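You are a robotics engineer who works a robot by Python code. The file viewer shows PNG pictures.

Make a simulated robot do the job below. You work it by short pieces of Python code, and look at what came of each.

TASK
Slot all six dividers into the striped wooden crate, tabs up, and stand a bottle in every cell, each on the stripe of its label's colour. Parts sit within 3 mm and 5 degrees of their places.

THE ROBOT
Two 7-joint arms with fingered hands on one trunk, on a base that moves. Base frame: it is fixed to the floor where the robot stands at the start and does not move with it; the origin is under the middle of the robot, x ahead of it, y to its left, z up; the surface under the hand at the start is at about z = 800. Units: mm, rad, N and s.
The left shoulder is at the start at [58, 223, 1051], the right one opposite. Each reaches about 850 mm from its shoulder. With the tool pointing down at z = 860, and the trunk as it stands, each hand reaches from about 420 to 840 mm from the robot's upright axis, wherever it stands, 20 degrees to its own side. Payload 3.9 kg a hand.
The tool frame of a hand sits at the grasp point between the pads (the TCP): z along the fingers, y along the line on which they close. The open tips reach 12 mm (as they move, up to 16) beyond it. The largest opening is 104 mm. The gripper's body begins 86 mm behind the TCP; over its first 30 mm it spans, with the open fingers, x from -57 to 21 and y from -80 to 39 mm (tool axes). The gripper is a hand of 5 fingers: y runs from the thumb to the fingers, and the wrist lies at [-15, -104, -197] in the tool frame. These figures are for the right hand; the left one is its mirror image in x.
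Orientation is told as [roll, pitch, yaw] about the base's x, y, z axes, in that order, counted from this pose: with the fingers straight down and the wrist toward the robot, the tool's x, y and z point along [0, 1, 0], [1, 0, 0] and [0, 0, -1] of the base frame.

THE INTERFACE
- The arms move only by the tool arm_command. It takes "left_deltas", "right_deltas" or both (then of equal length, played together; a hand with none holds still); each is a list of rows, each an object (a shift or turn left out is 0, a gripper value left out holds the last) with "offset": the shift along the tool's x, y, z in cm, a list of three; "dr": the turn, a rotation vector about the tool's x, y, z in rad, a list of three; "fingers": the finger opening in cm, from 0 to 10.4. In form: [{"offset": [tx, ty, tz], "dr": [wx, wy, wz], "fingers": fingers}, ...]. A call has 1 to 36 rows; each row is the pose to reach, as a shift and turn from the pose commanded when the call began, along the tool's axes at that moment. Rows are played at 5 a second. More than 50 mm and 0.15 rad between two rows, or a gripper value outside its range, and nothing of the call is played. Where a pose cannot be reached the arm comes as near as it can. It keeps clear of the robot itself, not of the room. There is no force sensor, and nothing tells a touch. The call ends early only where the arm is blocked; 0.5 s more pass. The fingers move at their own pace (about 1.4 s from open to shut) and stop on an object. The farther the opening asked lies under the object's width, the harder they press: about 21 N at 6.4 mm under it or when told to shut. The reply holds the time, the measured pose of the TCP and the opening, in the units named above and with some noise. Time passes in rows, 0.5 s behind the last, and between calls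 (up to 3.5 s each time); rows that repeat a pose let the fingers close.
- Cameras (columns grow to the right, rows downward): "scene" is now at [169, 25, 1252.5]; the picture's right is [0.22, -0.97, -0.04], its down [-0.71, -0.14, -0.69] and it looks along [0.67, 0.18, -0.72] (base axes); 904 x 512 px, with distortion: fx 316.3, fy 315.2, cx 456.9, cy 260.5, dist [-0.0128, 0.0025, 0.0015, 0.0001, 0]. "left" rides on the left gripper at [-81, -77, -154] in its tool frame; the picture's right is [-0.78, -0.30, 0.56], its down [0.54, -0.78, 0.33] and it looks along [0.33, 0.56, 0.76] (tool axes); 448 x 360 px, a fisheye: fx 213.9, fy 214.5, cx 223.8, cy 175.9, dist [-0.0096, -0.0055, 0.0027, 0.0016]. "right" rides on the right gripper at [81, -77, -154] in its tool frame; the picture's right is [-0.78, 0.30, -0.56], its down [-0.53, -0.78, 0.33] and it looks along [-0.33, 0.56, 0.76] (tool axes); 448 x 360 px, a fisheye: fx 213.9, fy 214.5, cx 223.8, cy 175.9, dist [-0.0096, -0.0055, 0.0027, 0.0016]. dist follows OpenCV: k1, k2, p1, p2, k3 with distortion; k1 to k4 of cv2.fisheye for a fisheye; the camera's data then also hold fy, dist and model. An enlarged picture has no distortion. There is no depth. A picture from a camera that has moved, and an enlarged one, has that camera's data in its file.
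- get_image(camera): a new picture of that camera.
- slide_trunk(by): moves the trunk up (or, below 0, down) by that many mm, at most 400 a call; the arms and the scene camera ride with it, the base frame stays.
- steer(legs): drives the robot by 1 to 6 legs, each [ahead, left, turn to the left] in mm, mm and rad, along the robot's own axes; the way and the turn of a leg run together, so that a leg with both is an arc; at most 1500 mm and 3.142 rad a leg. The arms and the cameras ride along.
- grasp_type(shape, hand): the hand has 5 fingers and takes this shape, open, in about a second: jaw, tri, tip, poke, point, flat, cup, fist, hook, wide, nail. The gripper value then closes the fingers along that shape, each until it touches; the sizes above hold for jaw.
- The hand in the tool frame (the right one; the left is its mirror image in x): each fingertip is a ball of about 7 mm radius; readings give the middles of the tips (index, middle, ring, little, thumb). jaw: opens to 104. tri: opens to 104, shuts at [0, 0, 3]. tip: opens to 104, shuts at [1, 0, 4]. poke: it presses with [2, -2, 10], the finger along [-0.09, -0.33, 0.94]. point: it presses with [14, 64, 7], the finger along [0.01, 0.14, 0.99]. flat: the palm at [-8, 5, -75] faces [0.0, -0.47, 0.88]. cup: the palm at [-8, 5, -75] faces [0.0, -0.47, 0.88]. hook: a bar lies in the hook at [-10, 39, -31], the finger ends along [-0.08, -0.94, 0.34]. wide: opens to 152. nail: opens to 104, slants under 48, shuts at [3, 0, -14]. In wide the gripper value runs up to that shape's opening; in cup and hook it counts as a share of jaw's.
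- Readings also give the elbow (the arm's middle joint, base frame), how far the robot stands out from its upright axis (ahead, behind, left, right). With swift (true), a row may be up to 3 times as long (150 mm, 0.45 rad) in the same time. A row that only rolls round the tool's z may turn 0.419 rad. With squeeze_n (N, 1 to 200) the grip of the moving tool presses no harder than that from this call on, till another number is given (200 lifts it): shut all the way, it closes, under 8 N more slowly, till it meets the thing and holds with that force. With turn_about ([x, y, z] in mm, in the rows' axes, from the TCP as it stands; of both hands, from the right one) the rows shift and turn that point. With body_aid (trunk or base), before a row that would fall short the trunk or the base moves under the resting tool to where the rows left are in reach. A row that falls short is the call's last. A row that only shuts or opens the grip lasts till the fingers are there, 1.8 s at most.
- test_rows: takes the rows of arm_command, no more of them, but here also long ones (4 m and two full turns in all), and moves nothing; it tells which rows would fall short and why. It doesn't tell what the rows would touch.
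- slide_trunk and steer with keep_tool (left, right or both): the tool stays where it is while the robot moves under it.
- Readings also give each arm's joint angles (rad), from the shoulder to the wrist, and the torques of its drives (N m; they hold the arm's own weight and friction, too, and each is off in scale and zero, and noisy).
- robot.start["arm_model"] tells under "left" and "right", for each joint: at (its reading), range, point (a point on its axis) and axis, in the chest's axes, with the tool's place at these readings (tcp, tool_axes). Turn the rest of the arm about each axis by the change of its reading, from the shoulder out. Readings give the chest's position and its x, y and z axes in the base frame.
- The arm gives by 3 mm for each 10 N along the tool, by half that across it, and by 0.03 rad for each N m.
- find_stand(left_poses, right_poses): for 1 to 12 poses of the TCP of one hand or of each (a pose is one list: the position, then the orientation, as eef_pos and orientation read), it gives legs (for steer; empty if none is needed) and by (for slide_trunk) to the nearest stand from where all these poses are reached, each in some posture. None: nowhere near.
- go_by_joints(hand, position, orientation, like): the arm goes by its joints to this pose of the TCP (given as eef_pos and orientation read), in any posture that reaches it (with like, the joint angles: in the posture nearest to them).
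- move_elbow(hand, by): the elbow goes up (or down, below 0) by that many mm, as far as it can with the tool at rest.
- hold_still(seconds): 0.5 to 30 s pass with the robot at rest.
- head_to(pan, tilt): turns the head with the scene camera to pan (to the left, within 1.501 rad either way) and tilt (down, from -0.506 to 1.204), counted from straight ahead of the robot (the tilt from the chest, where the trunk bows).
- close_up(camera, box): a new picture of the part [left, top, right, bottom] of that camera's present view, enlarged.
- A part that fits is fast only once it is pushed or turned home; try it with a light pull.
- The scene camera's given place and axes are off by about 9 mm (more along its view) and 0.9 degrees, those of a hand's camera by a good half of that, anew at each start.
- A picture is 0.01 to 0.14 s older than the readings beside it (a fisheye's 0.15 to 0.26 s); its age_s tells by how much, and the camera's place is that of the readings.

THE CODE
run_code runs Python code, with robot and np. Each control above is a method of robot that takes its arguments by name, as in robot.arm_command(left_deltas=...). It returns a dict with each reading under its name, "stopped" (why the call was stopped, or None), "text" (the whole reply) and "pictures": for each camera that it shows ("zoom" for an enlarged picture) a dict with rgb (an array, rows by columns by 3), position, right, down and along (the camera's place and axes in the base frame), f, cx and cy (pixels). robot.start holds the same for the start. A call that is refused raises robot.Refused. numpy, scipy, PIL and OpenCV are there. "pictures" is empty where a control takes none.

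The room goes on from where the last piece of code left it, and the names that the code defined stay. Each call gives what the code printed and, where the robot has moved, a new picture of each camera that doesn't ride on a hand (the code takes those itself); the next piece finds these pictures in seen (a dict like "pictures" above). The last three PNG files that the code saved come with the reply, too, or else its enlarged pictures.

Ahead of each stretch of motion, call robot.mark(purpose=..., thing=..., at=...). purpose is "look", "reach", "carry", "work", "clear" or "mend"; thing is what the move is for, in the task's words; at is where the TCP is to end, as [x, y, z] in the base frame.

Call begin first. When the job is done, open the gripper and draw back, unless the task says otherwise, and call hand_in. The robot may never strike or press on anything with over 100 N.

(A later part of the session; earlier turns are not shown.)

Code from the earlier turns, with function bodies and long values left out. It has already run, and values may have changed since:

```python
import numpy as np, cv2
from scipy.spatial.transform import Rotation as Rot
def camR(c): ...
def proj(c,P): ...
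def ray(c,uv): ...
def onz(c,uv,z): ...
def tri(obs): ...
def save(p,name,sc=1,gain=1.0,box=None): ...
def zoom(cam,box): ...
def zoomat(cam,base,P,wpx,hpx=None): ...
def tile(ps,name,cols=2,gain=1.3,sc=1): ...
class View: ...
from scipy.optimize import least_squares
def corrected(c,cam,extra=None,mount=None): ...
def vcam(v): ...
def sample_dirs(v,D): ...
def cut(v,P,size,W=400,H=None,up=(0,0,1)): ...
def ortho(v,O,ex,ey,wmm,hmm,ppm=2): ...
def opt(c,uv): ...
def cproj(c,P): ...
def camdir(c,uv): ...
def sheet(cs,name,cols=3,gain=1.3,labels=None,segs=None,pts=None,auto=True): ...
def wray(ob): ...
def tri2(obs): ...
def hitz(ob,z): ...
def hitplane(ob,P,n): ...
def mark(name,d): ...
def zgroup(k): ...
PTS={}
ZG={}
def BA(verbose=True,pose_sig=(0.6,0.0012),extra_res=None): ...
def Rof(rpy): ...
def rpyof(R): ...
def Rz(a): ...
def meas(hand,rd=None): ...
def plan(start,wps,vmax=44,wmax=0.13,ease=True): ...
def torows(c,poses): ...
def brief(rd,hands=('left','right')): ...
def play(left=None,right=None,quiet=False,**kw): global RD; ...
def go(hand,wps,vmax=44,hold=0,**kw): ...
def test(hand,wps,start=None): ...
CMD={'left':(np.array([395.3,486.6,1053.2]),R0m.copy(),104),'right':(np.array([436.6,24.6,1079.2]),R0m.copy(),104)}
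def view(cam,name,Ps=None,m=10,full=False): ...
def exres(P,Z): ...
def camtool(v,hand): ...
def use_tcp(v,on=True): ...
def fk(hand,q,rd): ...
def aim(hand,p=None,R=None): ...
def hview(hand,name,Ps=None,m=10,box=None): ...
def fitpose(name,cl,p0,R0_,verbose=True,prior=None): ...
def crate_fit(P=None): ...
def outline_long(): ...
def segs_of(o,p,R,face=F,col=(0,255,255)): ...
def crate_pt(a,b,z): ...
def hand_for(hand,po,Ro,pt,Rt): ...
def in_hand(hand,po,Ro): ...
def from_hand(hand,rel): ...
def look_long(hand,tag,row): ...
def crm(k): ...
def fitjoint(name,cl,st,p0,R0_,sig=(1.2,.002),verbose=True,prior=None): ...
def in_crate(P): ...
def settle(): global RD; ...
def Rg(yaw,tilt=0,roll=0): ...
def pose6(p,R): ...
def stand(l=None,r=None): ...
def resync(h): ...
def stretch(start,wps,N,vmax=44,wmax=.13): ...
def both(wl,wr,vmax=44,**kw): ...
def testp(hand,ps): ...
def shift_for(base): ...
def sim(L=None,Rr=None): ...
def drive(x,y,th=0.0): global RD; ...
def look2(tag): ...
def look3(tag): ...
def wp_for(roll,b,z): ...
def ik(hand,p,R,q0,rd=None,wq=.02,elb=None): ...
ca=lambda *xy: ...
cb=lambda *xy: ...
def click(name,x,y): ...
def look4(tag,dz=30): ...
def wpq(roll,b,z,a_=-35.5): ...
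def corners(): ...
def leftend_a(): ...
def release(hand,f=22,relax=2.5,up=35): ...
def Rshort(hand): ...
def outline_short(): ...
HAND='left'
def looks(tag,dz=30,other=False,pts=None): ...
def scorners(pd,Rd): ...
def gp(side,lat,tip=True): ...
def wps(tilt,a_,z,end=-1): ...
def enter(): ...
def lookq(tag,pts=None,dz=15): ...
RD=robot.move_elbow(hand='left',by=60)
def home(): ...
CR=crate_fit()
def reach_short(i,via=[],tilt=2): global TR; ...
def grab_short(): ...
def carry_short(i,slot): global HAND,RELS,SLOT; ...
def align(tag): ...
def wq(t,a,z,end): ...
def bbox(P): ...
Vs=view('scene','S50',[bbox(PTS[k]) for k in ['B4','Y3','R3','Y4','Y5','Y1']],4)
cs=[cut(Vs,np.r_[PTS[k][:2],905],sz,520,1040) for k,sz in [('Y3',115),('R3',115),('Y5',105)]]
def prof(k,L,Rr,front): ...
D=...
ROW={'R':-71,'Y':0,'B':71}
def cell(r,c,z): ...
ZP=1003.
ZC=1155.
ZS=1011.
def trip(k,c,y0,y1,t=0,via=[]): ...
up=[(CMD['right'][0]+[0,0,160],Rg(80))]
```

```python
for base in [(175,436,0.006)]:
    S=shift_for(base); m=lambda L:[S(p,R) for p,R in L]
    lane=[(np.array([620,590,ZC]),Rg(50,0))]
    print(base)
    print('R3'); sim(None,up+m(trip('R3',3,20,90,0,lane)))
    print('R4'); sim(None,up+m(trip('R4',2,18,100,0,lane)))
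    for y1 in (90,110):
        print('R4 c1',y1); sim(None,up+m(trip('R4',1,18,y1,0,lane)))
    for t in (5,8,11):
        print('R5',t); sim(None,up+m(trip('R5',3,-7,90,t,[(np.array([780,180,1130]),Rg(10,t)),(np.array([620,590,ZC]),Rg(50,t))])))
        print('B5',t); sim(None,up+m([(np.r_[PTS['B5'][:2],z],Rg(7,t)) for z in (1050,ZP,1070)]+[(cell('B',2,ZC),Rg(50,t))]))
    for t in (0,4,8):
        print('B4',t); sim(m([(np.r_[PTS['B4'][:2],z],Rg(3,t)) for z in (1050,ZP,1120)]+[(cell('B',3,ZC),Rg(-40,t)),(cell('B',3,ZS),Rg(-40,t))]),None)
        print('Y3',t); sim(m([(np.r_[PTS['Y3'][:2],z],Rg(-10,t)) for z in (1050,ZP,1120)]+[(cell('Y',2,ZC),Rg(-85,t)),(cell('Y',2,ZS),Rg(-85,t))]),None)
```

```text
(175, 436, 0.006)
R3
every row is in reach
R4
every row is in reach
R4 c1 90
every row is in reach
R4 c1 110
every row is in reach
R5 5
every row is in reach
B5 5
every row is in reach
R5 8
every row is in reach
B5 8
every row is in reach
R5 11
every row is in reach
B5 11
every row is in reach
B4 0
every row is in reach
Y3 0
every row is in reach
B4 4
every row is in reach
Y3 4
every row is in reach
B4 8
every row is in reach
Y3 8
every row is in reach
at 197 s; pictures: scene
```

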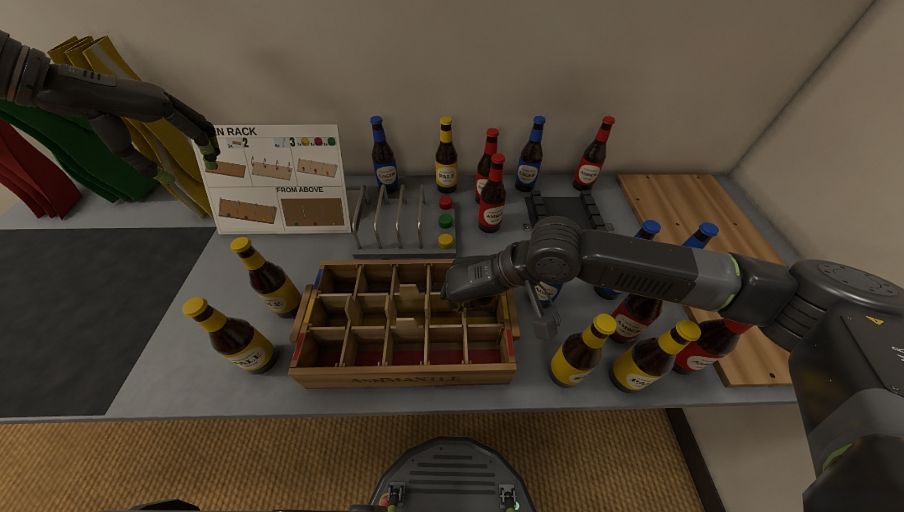

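```python
HN=198.
def neck_tcp(hand,P,R): return np.array(P,float)-R@np.array([-2.5 if hand=='right' else 2.5,1,3.5])
ZT=802.
robot.mark(purpose='clear',thing='short divider',at=(CMD['right'][0]+[0,0,80]).round(1).tolist())
if release('right',20):
    c=CMD['right'][0]; Rb=Rg(45); TR=neck_tcp('right',np.r_[PTS['B1'][:2],ZT+HN],Rb)
    robot.mark(purpose='reach',thing='blue bottle',at=TR.round(1).tolist())
    go('right',[dict(p=c+[0,0,45],v=22,r=15),dict(p=[460,455,1040],R=Rg(78),f=34,r=60),dict(p=TR+[0,0,75],R=Rb,f=44,r=35),dict(p=TR+[0,0,32],v=22)])
    settle()
    print(CR)
    Vs=view('scene','S51',[[crate_pt(a,b,z) for a in(-125,125) for b in(-200,200) for z in(860,912)],bbox(PTS['B1'])],4)
    ex=Rz(CR[2])@[0,-1.,0];ey=Rz(CR[2])@[-1.,0,0]
    o=ortho(Vs,crate_pt(0,0,ZG['rim']-5),ex,ey,420,270,3.7)
    sheet([o],'a.png',cols=1,pts=[crate_pt(a,b,ZG['rim']-5) for a in(-106.5,-71,-35.5,35.5,71,106.5) for b in(-177.5,-142,-106.5,-71,-35.5,35.5,71,106.5,142,177.5) if abs(a)==35.5 or abs(b) in(35.5,106.5)])
```

```text
open 19.7 [[6.2, 17.4, 3.2], [-10.4, 16.9, 4.5], [-27.1, 18.1, 0.5], [-41.7, 19.9, -11.9], [0.1, -17.5, 2.7]]
right pos [ 521.4  304.9 1036.1] rpy deg [-0.4, 0.23, 44.86] grip 43.4 | err [-2.1  0.7  0.6] [-0.45, -0.12, -0.14] elbow [268.0, -8.5, 1189.7]
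t 202.0 stopped None base [68.1, 487.0, 0.006] chest [47.7, 489.4, 1213.6]
[440.9 584.4   0.1  71.   25.1 180.8 188.3]
at 202 s; pictures: scene, a.png
```

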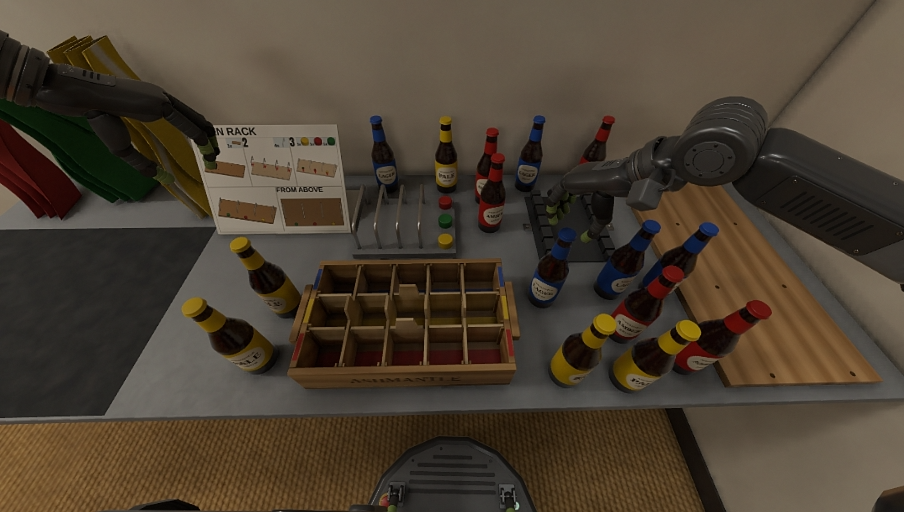

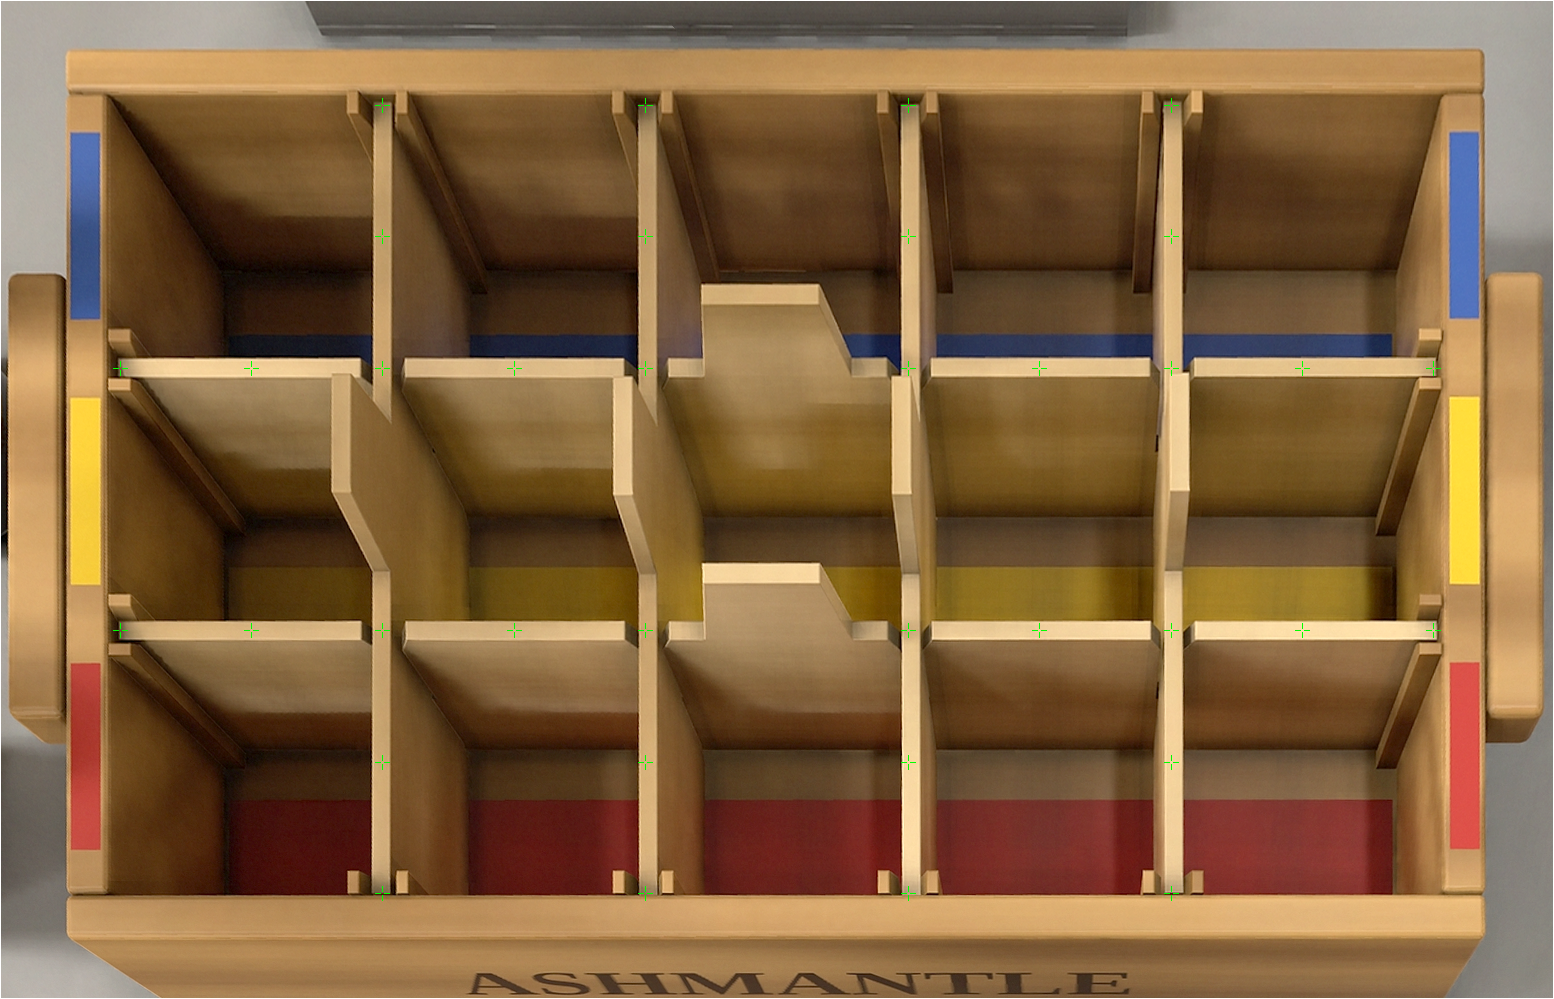

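```python
from PIL import Image, ImageDraw
from scipy.ndimage import gaussian_filter1d
GCOL={'Y':np.array([-.35,1,-1.]),'R':np.array([1,-1.6,0.]),'B':np.array([-1.,0,1.])}
PROFH=np.array([0,113,152,158,188,205,206,213.]);PROFR=np.array([30.6,30.6,17,16.2,14.2,13,15.7,14.])
WHERE={k:np.r_[PTS[k][:2],ZT] for k in PTS if len(k)==2 and k[0] in 'YRB' and k[1] in '12345'}
print(sorted(WHERE))
def axR(ax):
    ax=ax/np.linalg.norm(ax); return Rot.from_rotvec(np.cross([0,0,1.],ax)/max(1e-9,np.hypot(*ax[:2]))*np.arccos(np.clip(ax[2],-1,1))).as_matrix()
def hidden(o,P,bots,grid=True,zmin=.8):
    """is the way from P to the camera o blocked by a bottle (base,R) or by the crate"""
    d=o-P; L=np.linalg.norm(d,axis=1); d=d/L[:,None]; s=np.arange(1.5,330,1.5)
    Q=P[:,None,:]+d[:,None,:]*s[None,:,None]; ok=s[None,:]<L[:,None]; h=np.zeros(len(P),bool)
    for b,R in bots:
        q=(Q-b)@R; h|=(ok&(q[...,2]>0)&(q[...,2]<214)&(np.hypot(q[...,0],q[...,1])<np.interp(q[...,2],PROFH,PROFR)+2.)).any(1)
    if grid:
        ab=np.abs((Q[...,:2]-CR[:2])@Rz(CR[2])[:2,:2]); a,b=ab[...,0],ab[...,1]; z=Q[...,2]-ZG['rim']
        ins=(a<120)&(b<191); la=np.abs(a-35.5)<3.5; lb=(np.abs(b-35.5)<3.5)|(np.abs(b-106.5)<3.5)
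        h|=(ins&(((la|lb)&(z<-5))|(((a>107)|(b>178))&(z<0))|(la&(b<20)&(z<26)&(z>-3))|(lb&(a<20)&(z<26)&(z>-3)))).any(1)
    return h
def bottle_feats(o,b,R,col):
    """points, tangents, inward directions (bottle frame) seen from camera o"""
    q=R.T@(o-b); az=np.arctan2(q[1],q[0]); D=np.hypot(*q[:2]); F_=[]
    for r,h,sg,n in[(30.85,101.3,-1,15),(30.75,25.8,1,15),(14.15,188.4,-1,7),(16.1,158,1,7)]:
        if D<r*1.25: continue
        lim=np.arccos(r/D)*.8
        for t in az+np.linspace(-lim,lim,n):
            F_.append(([r*np.cos(t),r*np.sin(t),h],[-np.sin(t),np.cos(t),0],[0,0,sg]))
    for (r0,h0),(r1,h1),n in[((30.77,32),(30.85,96),9),((15.9,161),(14.35,185),4)]:
        for u in np.linspace(0,1,n):
            r=r0+(r1-r0)*u;h=h0+(h1-h0)*u; k=(r1-r0)/(h1-h0); c=(r+k*(q[2]-h))/D
            if abs(c)>.9: continue
            for sg in(-1,1):
                t=az+sg*np.arccos(c); e=np.array([np.cos(t),np.sin(t),0]); F_.append((e*r+[0,0,h],(e*k+[0,0,1])/np.hypot(1,k),-e))
    return [np.array(x,float) for x in zip(*F_)] if F_ else None
DOFF={}
def crate_feats(near=None,rad=150):
    F_=[];Q=Rz(CR[2]);ea,eb=Q[:,0],Q[:,1];zt=ZG['rim']-5
    for a in(-35.5,35.5):
        for c in(-142,-71,71,142):
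            for u in(-22,-8,8,22):
                for sg in(-1,1): F_.append((crate_pt(a+DOFF.get(('a',a),0)+2.5*sg,c+u,zt),eb,-sg*ea,'L',('a',a)))
    for b in(-106.5,-35.5,35.5,106.5):
        for a in(-95,-82,-69,-56,-45,45,56,69,82,95):
            for sg in(-1,1): F_.append((crate_pt(a,b+DOFF.get(('b',b),0)+2.5*sg,zt),ea,-sg*eb,'L',('b',b)))
    for s in(-1,1):
        for col,a in ROW.items():
            for u in(-18,0,18):
                F_.append((crate_pt(a+u,s*CR[5],ZG['rim']),ea,s*eb,col,None));F_.append((crate_pt(a+u,s*CR[6],ZG['rim']),ea,-s*eb,col,None))
            for sg in(-1,1):
                for w in(-1,1): F_.append((crate_pt(a+sg*CR[4],s*(CR[5]+CR[6])/2+w,ZG['rim']),eb,-sg*ea,col,None))
    if near is not None: F_=[x for x in F_ if np.linalg.norm(x[0][:2]-near[:2])<rad]
    return F_
def find_edges(v,P,T,I,kinds,S):
    """offset along the picture normal (mm) of the strongest falling edge of the feature's own colour"""
    c=vcam(v);o=c['position'];Rc=camR(c);d=P-o;d/=np.linalg.norm(d,axis=1)[:,None]
    N=np.cross(T,d);N/=np.linalg.norm(N,axis=1)[:,None];N*=-np.sign((N*I).sum(1))[:,None]
    s=np.arange(-S-1.5,S+1.51,.125);acc=0
    for t in(-1,-.5,0,.5,1):
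        X=P[:,None]+N[:,None]*s[None,:,None]+T[:,None]*t
        acc=acc+sample_dirs(v,(X-o)@Rc.T).astype(float)/5
    off=np.zeros(len(P));ok=np.zeros(len(P),bool)
    for i,k in enumerate(kinds):
        if k=='L': g=acc[i].mean(1)
        else: g=np.maximum(acc[i]@GCOL[k],0)
        gs=gaussian_filter1d(g,2.5,mode='nearest');dg=-np.gradient(gs);w=dg*np.exp(-.5*(s/(S*1.2))**2);w[:10]=w[-10:]=-1;j=np.argmax(w)
        if j<=10 or j>=len(s)-11 or acc[i].min(1).max()==0: continue
        lo,hi=max(j-5,0),j+6; ww=np.maximum(dg[lo:hi]-dg[j]*.5,0)
        if ww.sum()<=0: continue
        off[i]=(s[lo:hi]*ww).sum()/ww.sum(); a_,b_=gs[j-9],gs[j+9]
        if k=='L':
            px=acc[i][j-9]; ok[i]=a_-b_>.13*a_ and a_>45 and px[0]>1.15*px[2] and px[0]>px[1]
        else: ok[i]=a_>14 and b_<.55*a_
    X=P+N*off[:,None];dd=X-o;n=np.cross(T,dd);n/=np.linalg.norm(n,axis=1)[:,None]
    return ok,n@Rc.T,X,off
def fitb(views,bots,others=[],crate=True,prior=None,S=(6,3,1.6),sig=(1.2,.002),near=None,fixup=False,verbose=True):
    """bots: list of (colour, base, axis). Returns the fitted list; sets each view's small correction."""
    for v in views: v.extra=np.zeros(6)
    nb=len(bots);x=np.concatenate([np.r_[b,ax[:2]/ax[2]] for _,b,ax in bots]+[np.zeros(6*len(views))]);x0=x.copy()
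    pose=lambda x,i:(x[5*i:5*i+3],axR(np.r_[x[5*i+3:5*i+5],1]))
    stand_=[(b,np.eye(3)) for b in others]
    for it,S_ in enumerate(S):
        OB=[];DR=[]
        for vi,v in enumerate(views):
            o=vcam(v)['position'];cur=[pose(x,i) for i in range(nb)]
            for i in range(nb):
                b,R=cur[i];f_=bottle_feats(o,b,R,bots[i][0])
                if f_ is None: continue
                m,T,I=f_;P=b+m@R.T;vis=~hidden(o,P,stand_+cur[:i]+cur[i+1:])
                if not vis.any(): continue
                ok,n,X,off=find_edges(v,P[vis],T[vis]@R.T,I[vis]@R.T,[bots[i][0]]*vis.sum(),S_)
                OB.append((vi,i,m[vis][ok],n[ok]));DR.append((v,X[ok]))
            if crate:
                F_=crate_feats(near if v.cam!='scene' else None,130);P,T,I=[np.array([f[j] for f in F_]) for j in range(3)];vis=~hidden(o,P,stand_+cur)
                if vis.any():
                    ok,n,X,off=find_edges(v,P[vis],T[vis],I[vis],[f[3] for f,q in zip(F_,vis) if q],min(S_,3.5))
                    OB.append((vi,-1,P[vis][ok],n[ok]));DR.append((v,X[ok])); v.cf=([f for f,q in zip(F_,vis) if q],ok,off)
        def res(x,parts=False):
            cams=[corrected(v.base,v.cam,x[5*nb+6*i:5*nb+6*i+6]) for i,v in enumerate(views)];Rs=[camR(c) for c in cams];ps=[pose(x,i) for i in range(nb)];out=[]
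            for vi,i,m,n in OB:
                P=m if i<0 else ps[i][0]+m@ps[i][1].T
                out.append((((P-cams[vi]['position'])@Rs[vi].T)*n).sum(1)/.3)
            if parts: return out
            for i in range(len(views)): out.append(x[5*nb+6*i:5*nb+6*i+6]/np.r_[[sig[0]]*3,[sig[1]]*3])
            for i in range(nb):
                out.append((x[5*i:5*i+5]-x0[5*i:5*i+5])/([30,30,30,.2,.2] if not fixup else [30,30,.3,.0005,.0005]))
            if prior is not None: out.append(prior(*ps[0]))
            return np.concatenate(out)
        s=least_squares(res,x,loss='soft_l1' if it==0 else 'cauchy',f_scale=1.5,x_scale=[1,1,1,.005,.005]*nb+[1,1,1,.003,.003,.003]*len(views));x=s.x
        for i,v in enumerate(views): v.extra=x[5*nb+6*i:5*nb+6*i+6]
    global FITINFO
    sd=np.sqrt(np.diag(np.linalg.inv(s.jac.T@s.jac)));parts=res(x,True)
    FITINFO=dict(DR=DR,sd=sd,inl={(views[vi].name,i):(int((np.abs(r)<2.2).sum()),len(r)) for (vi,i,m,n),r in zip(OB,parts)})
    if verbose: print(' inliers',FITINFO['inl'],'\n sd',sd[:3].round(2).tolist(),np.degrees(sd[3:5]).round(2).tolist(),'views',[(v.name,v.extra[:3].round(1).tolist(),np.degrees(v.extra[3:]).round(2).tolist()) for v in views])
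    return [(bots[i][0],pose(x,i)[0].copy(),pose(x,i)[1][:,2].copy()) for i in range(nb)]
def ring(b,ax,r,h,n=48):
    t=np.linspace(0,2*np.pi,n,endpoint=False);return b+np.c_[r*np.cos(t),r*np.sin(t),np.full(n,h)]@axR(ax).T
def show(cs,marks,name='a.png',cols=3,found=True):
    sheet(cs,name,cols=cols);im=Image.open(name).convert('RGB');d=ImageDraw.Draw(im)
    for k,c in enumerate(cs):
        H,W=c['rgb'].shape[:2];ox,oy=(k%cols)*W,(k//cols)*H
        todo=[(m,(0,255,0)) for m in marks]+([(X,(255,0,255)) for v,X in FITINFO['DR'] if v is c['view'] and len(X)] if found else [])
        for m,col in todo:
            for u,w in cproj(c,m):
                if 1<u<W-2 and 1<w<H-2: d.rectangle([ox+u-.6,oy+w-.6,ox+u+.6,oy+w+.6],fill=col)
    im.save(name)
Vh=hview('right','R51',[bbox(PTS['B1'])],8)
oth=[WHERE[k] for k in WHERE if k!='B1']
r=fitb([Vs],[('B',WHERE['B1'],np.array([0,0,1.]))],oth);print(r,WHERE['B1'])
F_,ok,off=Vs.cf
for key in sorted({f[4] for f in F_ if f[4]}):
    e=Rz(CR[2])[:,0 if key[0]=='a' else 1]; vals=[(-o_*(f[2]@e),o_) for f,q,o_ in zip(F_,ok,off) if q and f[4]==key]
    print(key,len(vals),np.mean(vals,0).round(2).tolist())
r2=fitb([Vh],[('B',WHERE['B1'],np.array([0,0,1.]))],oth,crate=False,sig=(.01,.00001));print(r2)
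r=fitb([Vs,Vh],[('B',WHERE['B1'],np.array([0,0,1.]))],oth,crate=True,near=WHERE['B1']+[0,170,0]);print(r)
_,b,ax=r[0]
show([cut(Vs,b+[0,0,105],120,520,800),cut(Vh,b+[0,0,150],110,520,800),cut(Vs,crate_pt(0,-100,880),200,520,800)],[ring(b,ax,30.3,1),ring(b,ax,14,212.6)])
```

```text
['B1', 'B2', 'B3', 'B4', 'B5', 'R1', 'R2', 'R3', 'R4', 'R5', 'Y1', 'Y2', 'Y3', 'Y4', 'Y5']
 inliers {('S51', 0): (64, 64), ('S51', -1): (184, 202)} 
 sd [0.5, 0.26, 0.72] [11.46, 11.46] views [('S51', [-2.0, 0.3, 0.1], [0.01, 0.15, -0.01])]
[('B', array([526.3, 302.8, 801.1]), array([ 0., -0.,  1.]))] [526.  303.1 802. ]
('a', -35.5) 32 [0.05, 0.02]
('a', 35.5) 30 [0.1, 0.04]
('b', -106.5) 20 [-0.1, -0.0]
('b', -35.5) 20 [-0.15, -0.05]
('b', 35.5) 20 [-0.16, -0.05]
('b', 106.5) 20 [0.57, -0.05]
 inliers {('R51', 0): (53, 54)} 
 sd [0.19, 0.08, 0.6] [11.46, 11.46] views [('R51', [-0.0, -0.0, 0.0], [-0.0, 0.0, -0.0])]
[('B', array([526. , 301.6, 803. ]), array([ 0., -0.,  1.]))]
 inliers {('S51', 0): (64, 64), ('S51', -1): (182, 202), ('R51', 0): (53, 54), ('R51', -1): (58, 71)} 
 sd [0.26, 0.16, 0.42] [11.46, 11.46] views [('S51', [-2.2, 0.6, -0.1], [0.04, 0.18, -0.01]), ('R51', [-1.4, -0.4, 1.5], [-0.02, 0.11, 0.01])]
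[('B', array([526.6, 302.5, 800.7]), array([ 0., -0.,  1.]))]
at 202 s; pictures: a.png
```

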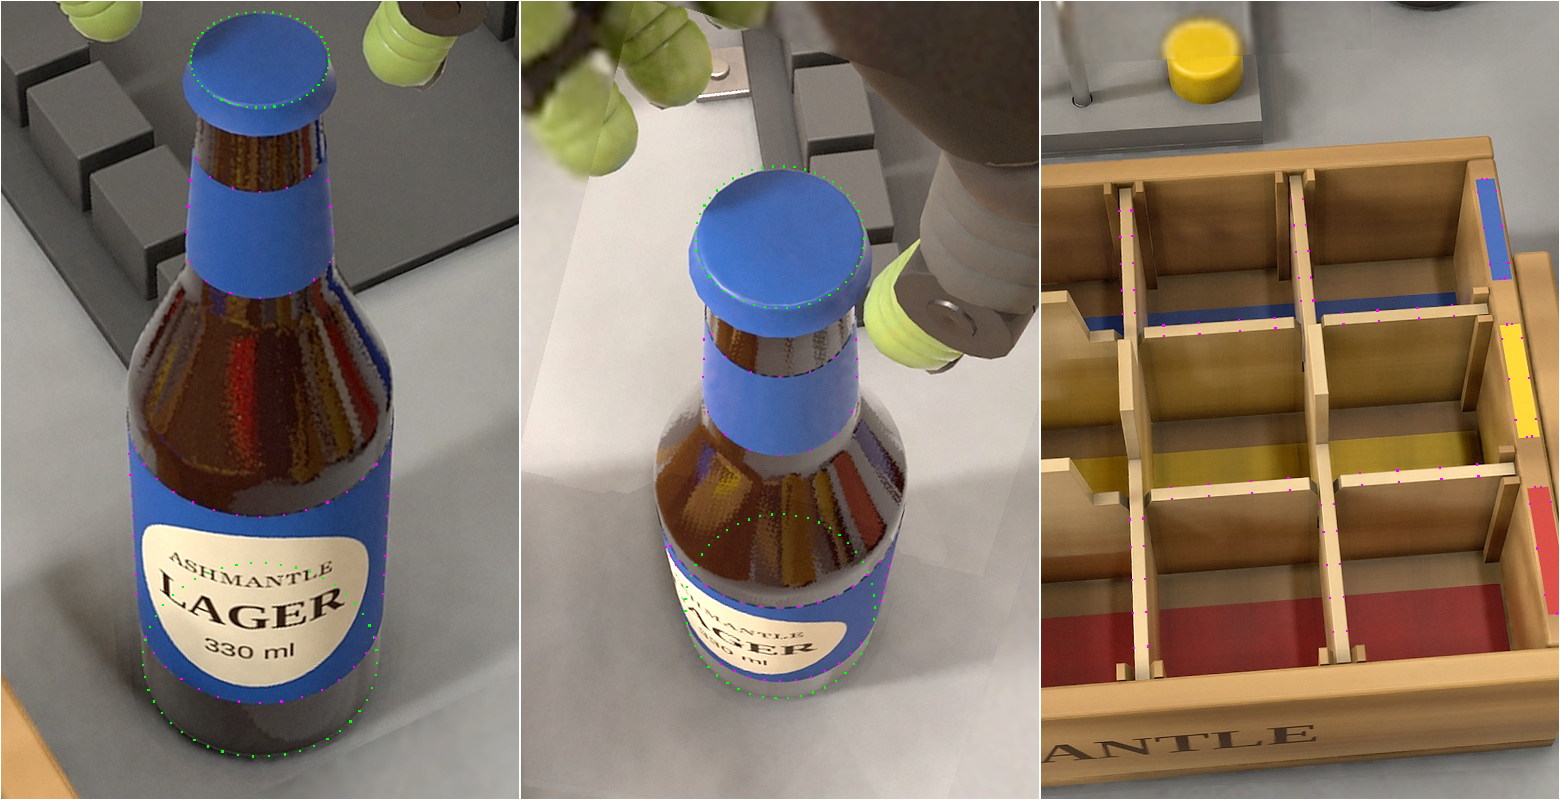

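```python
def axR(ax):
    h=np.hypot(*ax[:2])
    return np.eye(3) if h<1e-14 else Rot.from_rotvec(np.array([-ax[1],ax[0],0])/h*np.arctan2(h,ax[2])).as_matrix()
UP=np.array([0,0,1.])
r2=fitb([Vh],[('B',WHERE['B1'],UP)],oth,crate=False,sig=(.01,.00001));print(r2[0][1],np.degrees(r2[0][2][:2]),r2[0][1]+r2[0][2]*HN)
r=fitb([Vs],[('B',WHERE['B1'],UP)],oth);print(r[0][1],np.degrees(r[0][2][:2]),r[0][1]+r[0][2]*HN)
DOFF[('b',106.5)]=.55
NECK=r2[0][1]+r2[0][2]*HN;NECK[2]=ZT+HN
def grab(hand,NECK,fclose=16):
    pm,Rm=meas(hand);T_=neck_tcp(hand,NECK,Rm)
    go(hand,[dict(**aim(hand,T_),v=13)],quiet=True)
    er=meas(hand)[0]-T_;print('offset',er,RD[hand+'_grip_width'],RD[hand+'_elbow'])
    if np.abs(er).max()>4 or RD['stopped']: return False
    c=CMD[hand];p=c[0]-er*.8
    play(**{hand:[(p,c[1],36),(p,c[1],fclose),(p,c[1],fclose)]},squeeze_n=200,quiet=True)
    print('gripped',RD[hand+'_grip_width'],meas(hand)[0]-T_,RD[hand+'_fingertips'])
    return 19<RD[hand+'_grip_width']<30
print(grab('right',NECK));settle()
Vs=view('scene','S52',[bbox(PTS['B1']),[crate_pt(a,b,z) for a in(-125,125) for b in(-200,0) for z in(860,912)]],4);Vh=hview('right','R52',[bbox(PTS['B1'])],14)
r=fitb([Vs,Vh],[('B',WHERE['B1'],UP)],oth,near=WHERE['B1']);_,b,ax=r[0];print(b,np.degrees(ax[:2]),meas('right')[1].T@(b+ax*HN-meas('right')[0]))
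show([cut(Vs,b+[0,0,150],130,520,700),cut(Vh,b+[0,0,190],110,520,700)],[ring(b,ax,30.3,1),ring(b,ax,14,212.6)])
```

```text
inliers {('R51', 0): (53, 54)} 
 sd [0.21, 0.16, 1.17] [0.12, 0.07] views [('R51', [-0.0, -0.0, -0.0], [0.0, 0.0, 0.0])]
[526.2 301.6 801.4] [ 0.2 -0. ] [526.8 301.5 999.4]
 inliers {('S51', 0): (64, 64), ('S51', -1): (184, 202)} 
 sd [0.7, 0.37, 1.37] [0.16, 0.1] views [('S51', [-2.2, 0.1, 0.1], [-0.01, 0.17, -0.01])]
[526.5 302.6 800.7] [0.1 0. ] [526.8 302.6 998.7]
offset [ 0.  -0.   1.6] 43.4 [262.4, -9.2, 1178.1]
gripped 20.3 [-0.4  0.8 -1.2] [[7.4, 17.0, 2.9], [-10.7, 18.1, 3.6], [-26.6, 13.0, 1.0], [-42.2, 15.0, -11.7], [1.1, -14.7, 1.7]]
True
 inliers {('S52', 0): (63, 63), ('S52', -1): (188, 200), ('R52', 0): (48, 51), ('R52', -1): (7, 17)} 
 sd [0.32, 0.24, 0.57] [0.11, 0.08] views [('S52', [-4.1, 1.0, 0.6], [0.06, 0.33, -0.22]), ('R52', [0.4, -1.4, 1.1], [-0.06, 0.09, -0.17])]
[527.3 302.2 800.7] [0.4 0.4] [-3.2  3.8  3.6]
at 206 s; pictures: scene, a.png
```

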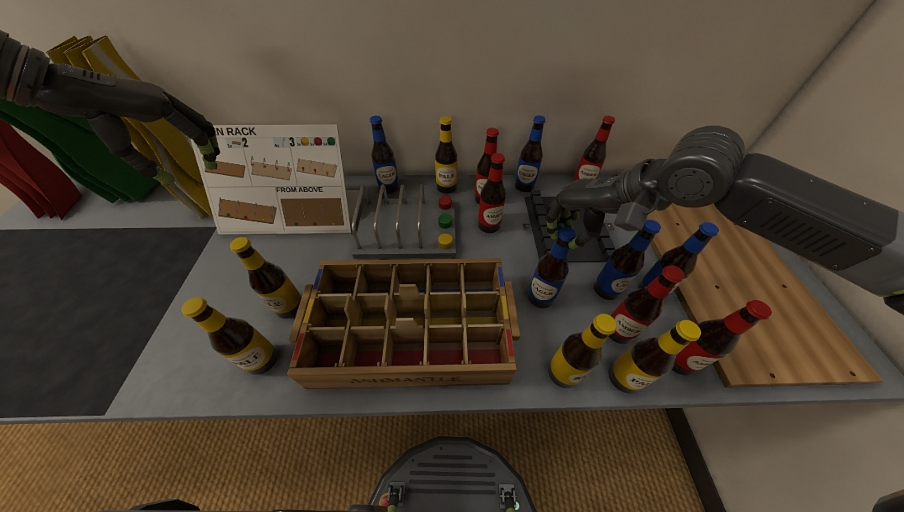

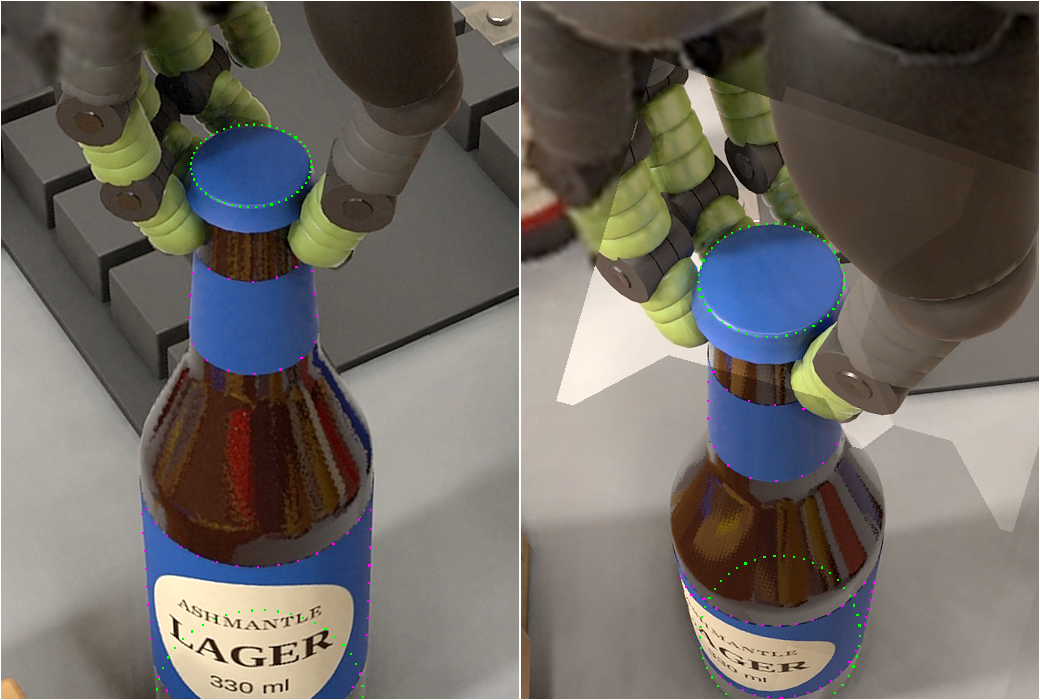

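```python
def neck_tcp(hand,P,R): return np.array(P,float)-R@np.array([-2.3 if hand=='right' else 2.3,3,3.5])
def rel_b(hand,b,ax):
    p,R=meas(hand);return R.T@(b-p),R.T@ax
def held(hand):
    p,R=meas(hand);return p+R@RELB[0],R@RELB[1]
def target(col,c,z):
    a=ROW[col];b=(c-2)*71.;return crate_pt(a+.5*np.sign(a),b+(.5*np.sign(b) if abs(b)>100 else 0),z)
def obst(col,c): return ZG['rim']+(25 if col=='Y' or c==2 else -5)
def pose_for(hand,base,R):
    """measured hand pose that puts the held bottle plumb on base, near orientation R"""
    R2=axR(R@RELB[1]).T@R;return base-R2@RELB[0],R2
def others(): return [WHERE[k] for k in WHERE if k!=KEY]
def look_held(tag,pic=True,S=(6,3,1.6)):
    global RELB,Vs,Vh
    b,ax=held(HAND);T_=target(KEY[0],COL,880)
    box=[b+[dx,dy,0]+ax*h for dx in(-38,38) for dy in(-38,38) for h in(0,115)]+[b+[dx,dy,0]+ax*215 for dx in(-20,20) for dy in(-20,20)]
    Vs=view('scene','S'+tag,[box,[crate_pt(a,b_,z) for a in(-112,112) for b_ in(-194,194) for z in(878,886)]],4)
    Vh=hview(HAND,'H'+tag,[box,[T_+[dx,dy,0] for dx in(-100,100) for dy in(-100,100)]],6)
    p,R=meas(HAND);nk=b+ax*HN
    r=fitb([Vs,Vh],[(KEY[0],b,ax)],others(),near=T_,S=S,sig=(1.6,.002));_,b2,ax2=r[0]
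    RELB=rel_b(HAND,b2,ax2);e=Rz(-CR[2])@(b2-T_)
    print(tag,'base off a,b',e[:2].round(1),'z',b2[2].round(1),'lean',np.degrees(ax2[:2]).round(2).tolist(),'moved in hand',(b2-b).round(1),'neck in hand',(RELB[0]+RELB[1]*HN).round(1))
    if pic: show([cut(Vs,b2+[0,0,95],130,520,700),cut(Vh,b2+[0,0,70],170,520,700),cut(Vs,T_,230,520,700)],[ring(b2,ax2,30.3,1),ring(b2,ax2,14,212.6)])
    good=sum(v[0] for k,v in FITINFO['inl'].items() if k[1]==0)>=40 and FITINFO['sd'][:2].max()<.8
    return e,b2,ax2,good
def carry(via,yaw,tilt=0,zb=935):
    c=CMD[HAND][0];e=CMD[HAND][0]-meas(HAND)[0];dR=CMD[HAND][1]@meas(HAND)[1].T
    ph,Rh=pose_for(HAND,target(KEY[0],COL,max(obst(KEY[0],COL)+7,889)),Rg(yaw,tilt));ph=ph+e;Rh=dR@Rh
    robot.mark(purpose='carry',thing={'B':'blue','Y':'yellow','R':'red'}[KEY[0]]+' bottle',at=target(KEY[0],COL,1011).round(1).tolist())
    zc=zb+201.5
    wp=[dict(p=c+[0,0,14],v=12)]+via+[dict(p=np.r_[ph[:2],max(zc,ph[2]+22)],R=Rh,r=18),dict(p=ph,v=11)]
    ps=plan(CMD[HAND],wp,38,wmax=.09);testp(HAND,ps)
    play(**{HAND:ps},quiet=True);settle();brief(RD,[HAND]);print(RD[HAND+'_fingertips'],RD[HAND+'_joint angles'])
HAND='right';KEY='B1';COL=4;RELB=rel_b('right',b,ax)
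c=CMD['right'][0]
carry([dict(p=c+[0,0,130],v=30,r=40),dict(p=[515,480,1140],R=Rg(52),r=60)],60)
e,b2,ax2,good=look_held('53')
```

```text
right 21 every row is in reach
right pos [ 500.4  729.1 1090.2] rpy deg [-0.34, -0.69, 60.22] grip 18.6 | err [-2.4  1.9  0.4] [-0.15, -0.26, 0.08] elbow [405.1, 327.9, 1265.7]
t 211.9 stopped None base [68.1, 487.0, 0.006] chest [47.8, 492.6, 1215.6]
[[6.5, 15.9, 4.2], [-10.7, 18.1, 3.6], [-27.0, 12.2, 1.4], [-43.0, 13.8, -12.1], [-0.6, -17.1, 3.2]] [1.738, -0.12, -1.529, 1.325, 1.419, -1.031, 0.482]
 inliers {('S53', 0): (51, 53), ('S53', -1): (185, 187), ('H53', 0): (37, 40), ('H53', -1): (56, 60)} 
 sd [0.18, 0.17, 0.4] [0.12, 0.11] views [('S53', [-1.9, 0.3, 0.2], [0.01, 0.14, -0.0]), ('H53', [-0.9, -0.8, 2.8], [-0.14, 0.1, -0.04])]
53 base off a,b [-5.8 -2.3] z 886.9 lean [1.08, 0.27] moved in hand [-6.1 -3.8 -1.7] neck in hand [-2.4  1.   5.4]
at 212 s; pictures: scene, a.png
```

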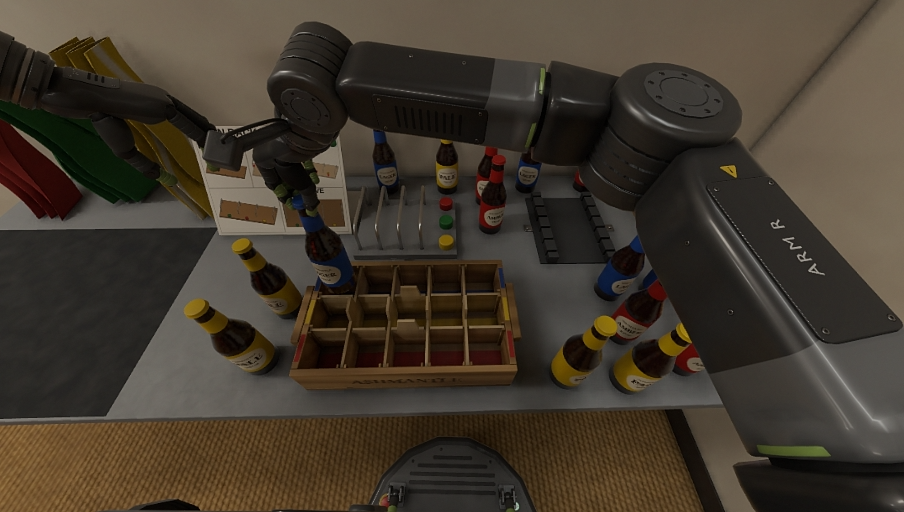

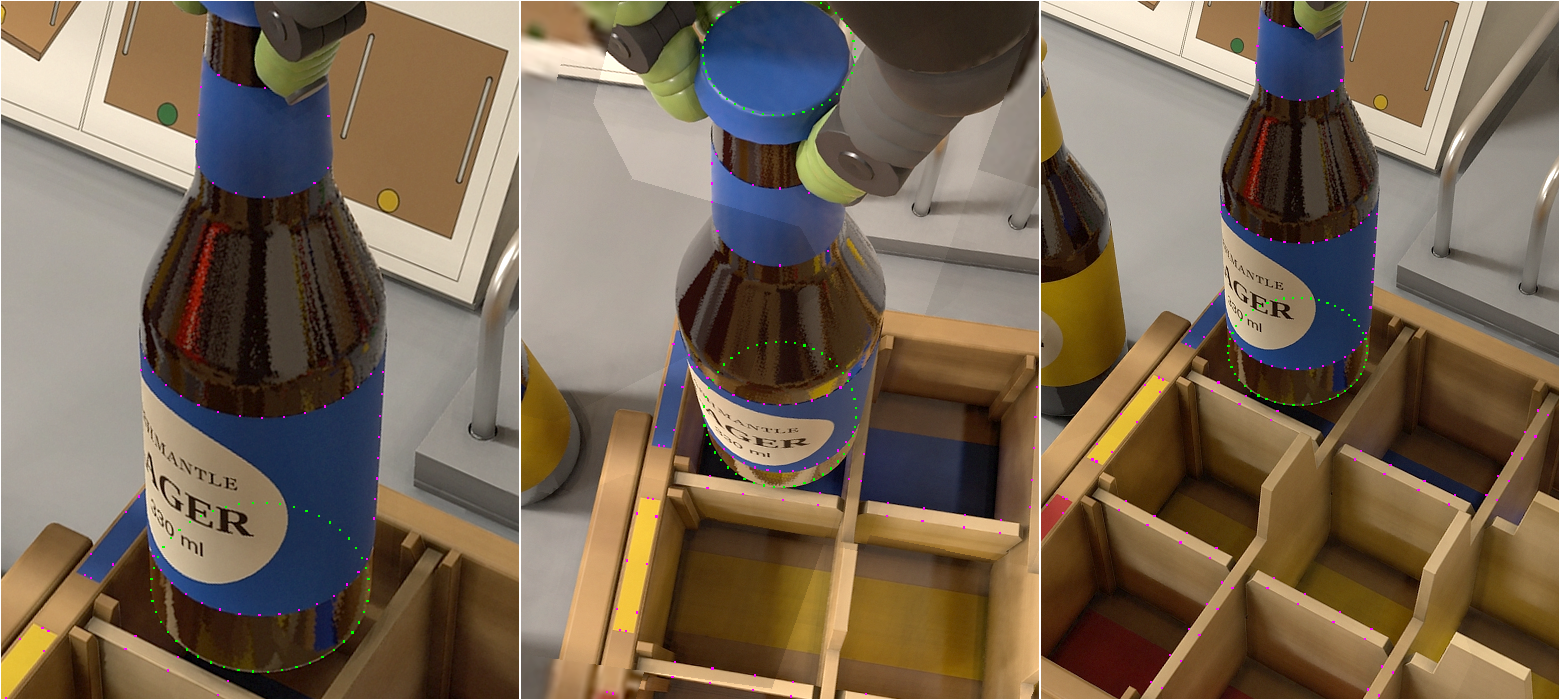

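```python
def to_base(z,gain=1.,rg=1.):
    pm,Rm=meas(HAND);b,ax=held(HAND);T_=target(KEY[0],COL,z)
    T_[:2]=b[:2]+(T_[:2]-b[:2])*gain
    D=Rot.from_rotvec(Rot.from_matrix(axR(ax).T).as_rotvec()*rg).as_matrix();R2=D@Rm
    return aim(HAND,T_-R2@RELB[0],R2)
play(right=plan(CMD['right'],[dict(**to_base(884),v=4)],wmax=.012),quiet=True);settle();brief(RD,[HAND]);print(RD[HAND+'_fingertips'])
e,b2,ax2,good=look_held('54')
```

```text
right pos [ 502.6  730.1 1086.5] rpy deg [-1.03, -1.55, 60.1] grip 19.9 | err [-2.   1.3 -0.4] [-0.02, -0.21, -0.05] elbow [404.8, 328.6, 1266.9]
t 213.1 stopped None base [68.1, 487.0, 0.006] chest [47.8, 492.7, 1215.6]
[[7.0, 16.0, 4.4], [-10.1, 18.0, 3.9], [-27.0, 12.2, 1.4], [-43.0, 13.8, -12.1], [-0.6, -17.1, 3.2]]
 inliers {('S54', 0): (50, 54), ('S54', -1): (182, 188), ('H54', 0): (44, 48), ('H54', -1): (62, 64)} 
 sd [0.15, 0.14, 0.37] [0.11, 0.1] views [('S54', [-1.6, 0.7, 0.1], [0.04, 0.12, -0.01]), ('H54', [-0.2, -1.3, 1.8], [-0.1, -0.07, 0.03])]
54 base off a,b [-4.5  2. ] z 883.9 lean [1.49, -0.35] moved in hand [-4.8  1.9  0.7] neck in hand [-1.9  2.1  4.8]
at 213 s; pictures: scene, a.png
```

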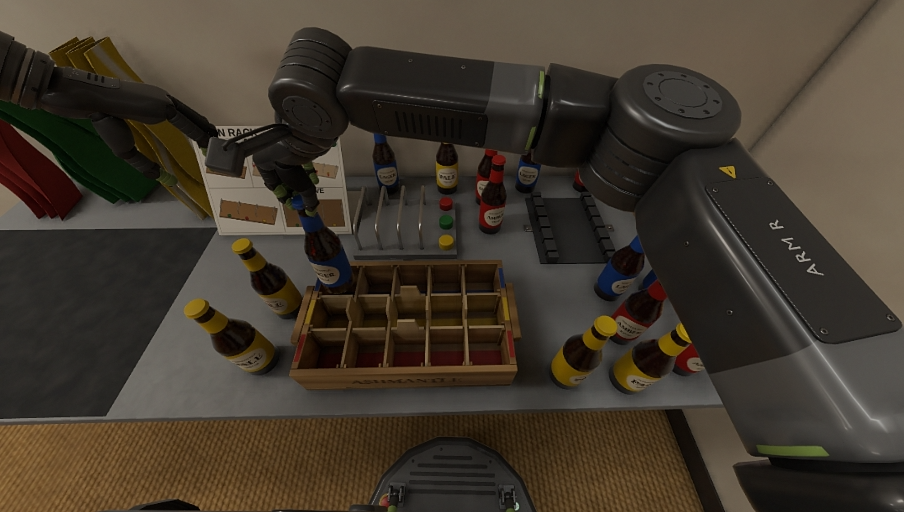

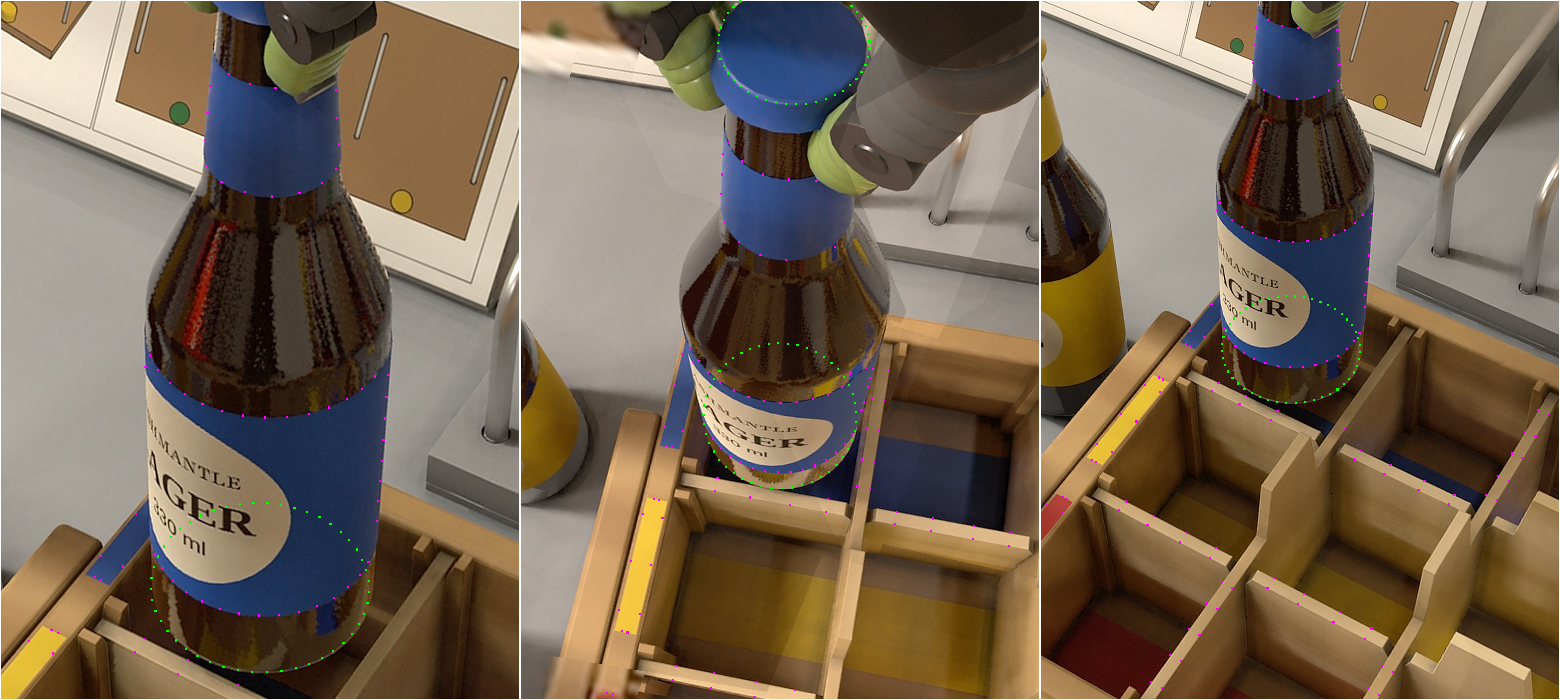

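```python
for t in ('55','56'):
    settle();print(RD['clock'],RD['right_grip_width'],RD['right_fingertips'],meas('right')[0])
    e,b2,ax2,good=look_held(t,pic=False)
nk=b2+ax2*HN
Vh2=hview('right','H57',[[nk+[dx,dy,dz] for dx in(-35,35) for dy in(-35,35) for dz in(-20,30)]],4)
sheet([cut(Vs,nk,90,700),cut(Vh2,nk,90,700)],'a.png',cols=2)
```

```text
213.7 19.9 [[7.0, 16.0, 4.4], [-10.1, 18.0, 3.9], [-27.0, 12.2, 1.4], [-43.0, 13.8, -12.1], [-0.6, -17.1, 3.2]] [ 502.6  730.1 1086.6]
 inliers {('S55', 0): (51, 53), ('S55', -1): (181, 187), ('H55', 0): (39, 43), ('H55', -1): (60, 63)} 
 sd [0.15, 0.14, 0.35] [0.1, 0.09] views [('S55', [-1.8, 0.4, 0.0], [0.01, 0.14, -0.01]), ('H55', [-0.7, -1.0, 1.5], [-0.02, 0.02, 0.03])]
55 base off a,b [-5.3  1.7] z 885.2 lean [1.44, -0.37] moved in hand [-0.8 -0.4  1.2] neck in hand [-1.4  1.2  3.5]
214.2 19.9 [[7.0, 16.0, 4.4], [-10.1, 18.0, 3.9], [-27.0, 12.2, 1.4], [-43.0, 13.8, -12.1], [-0.6, -17.1, 3.2]] [ 502.6  730.1 1086.6]
 inliers {('S56', 0): (51, 53), ('S56', -1): (182, 188), ('H56', 0): (41, 45), ('H56', -1): (60, 63)} 
 sd [0.15, 0.14, 0.35] [0.1, 0.09] views [('S56', [-1.8, 0.5, 0.0], [0.02, 0.14, -0.01]), ('H56', [-0.6, -1.1, 1.6], [-0.04, 0.0, 0.03])]
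56 base off a,b [-5.3  1.7] z 884.9 lean [1.51, -0.32] moved in hand [-0.  -0.  -0.3] neck in hand [-1.5  1.5  3.8]
at 214 s; pictures: scene, a.png
```

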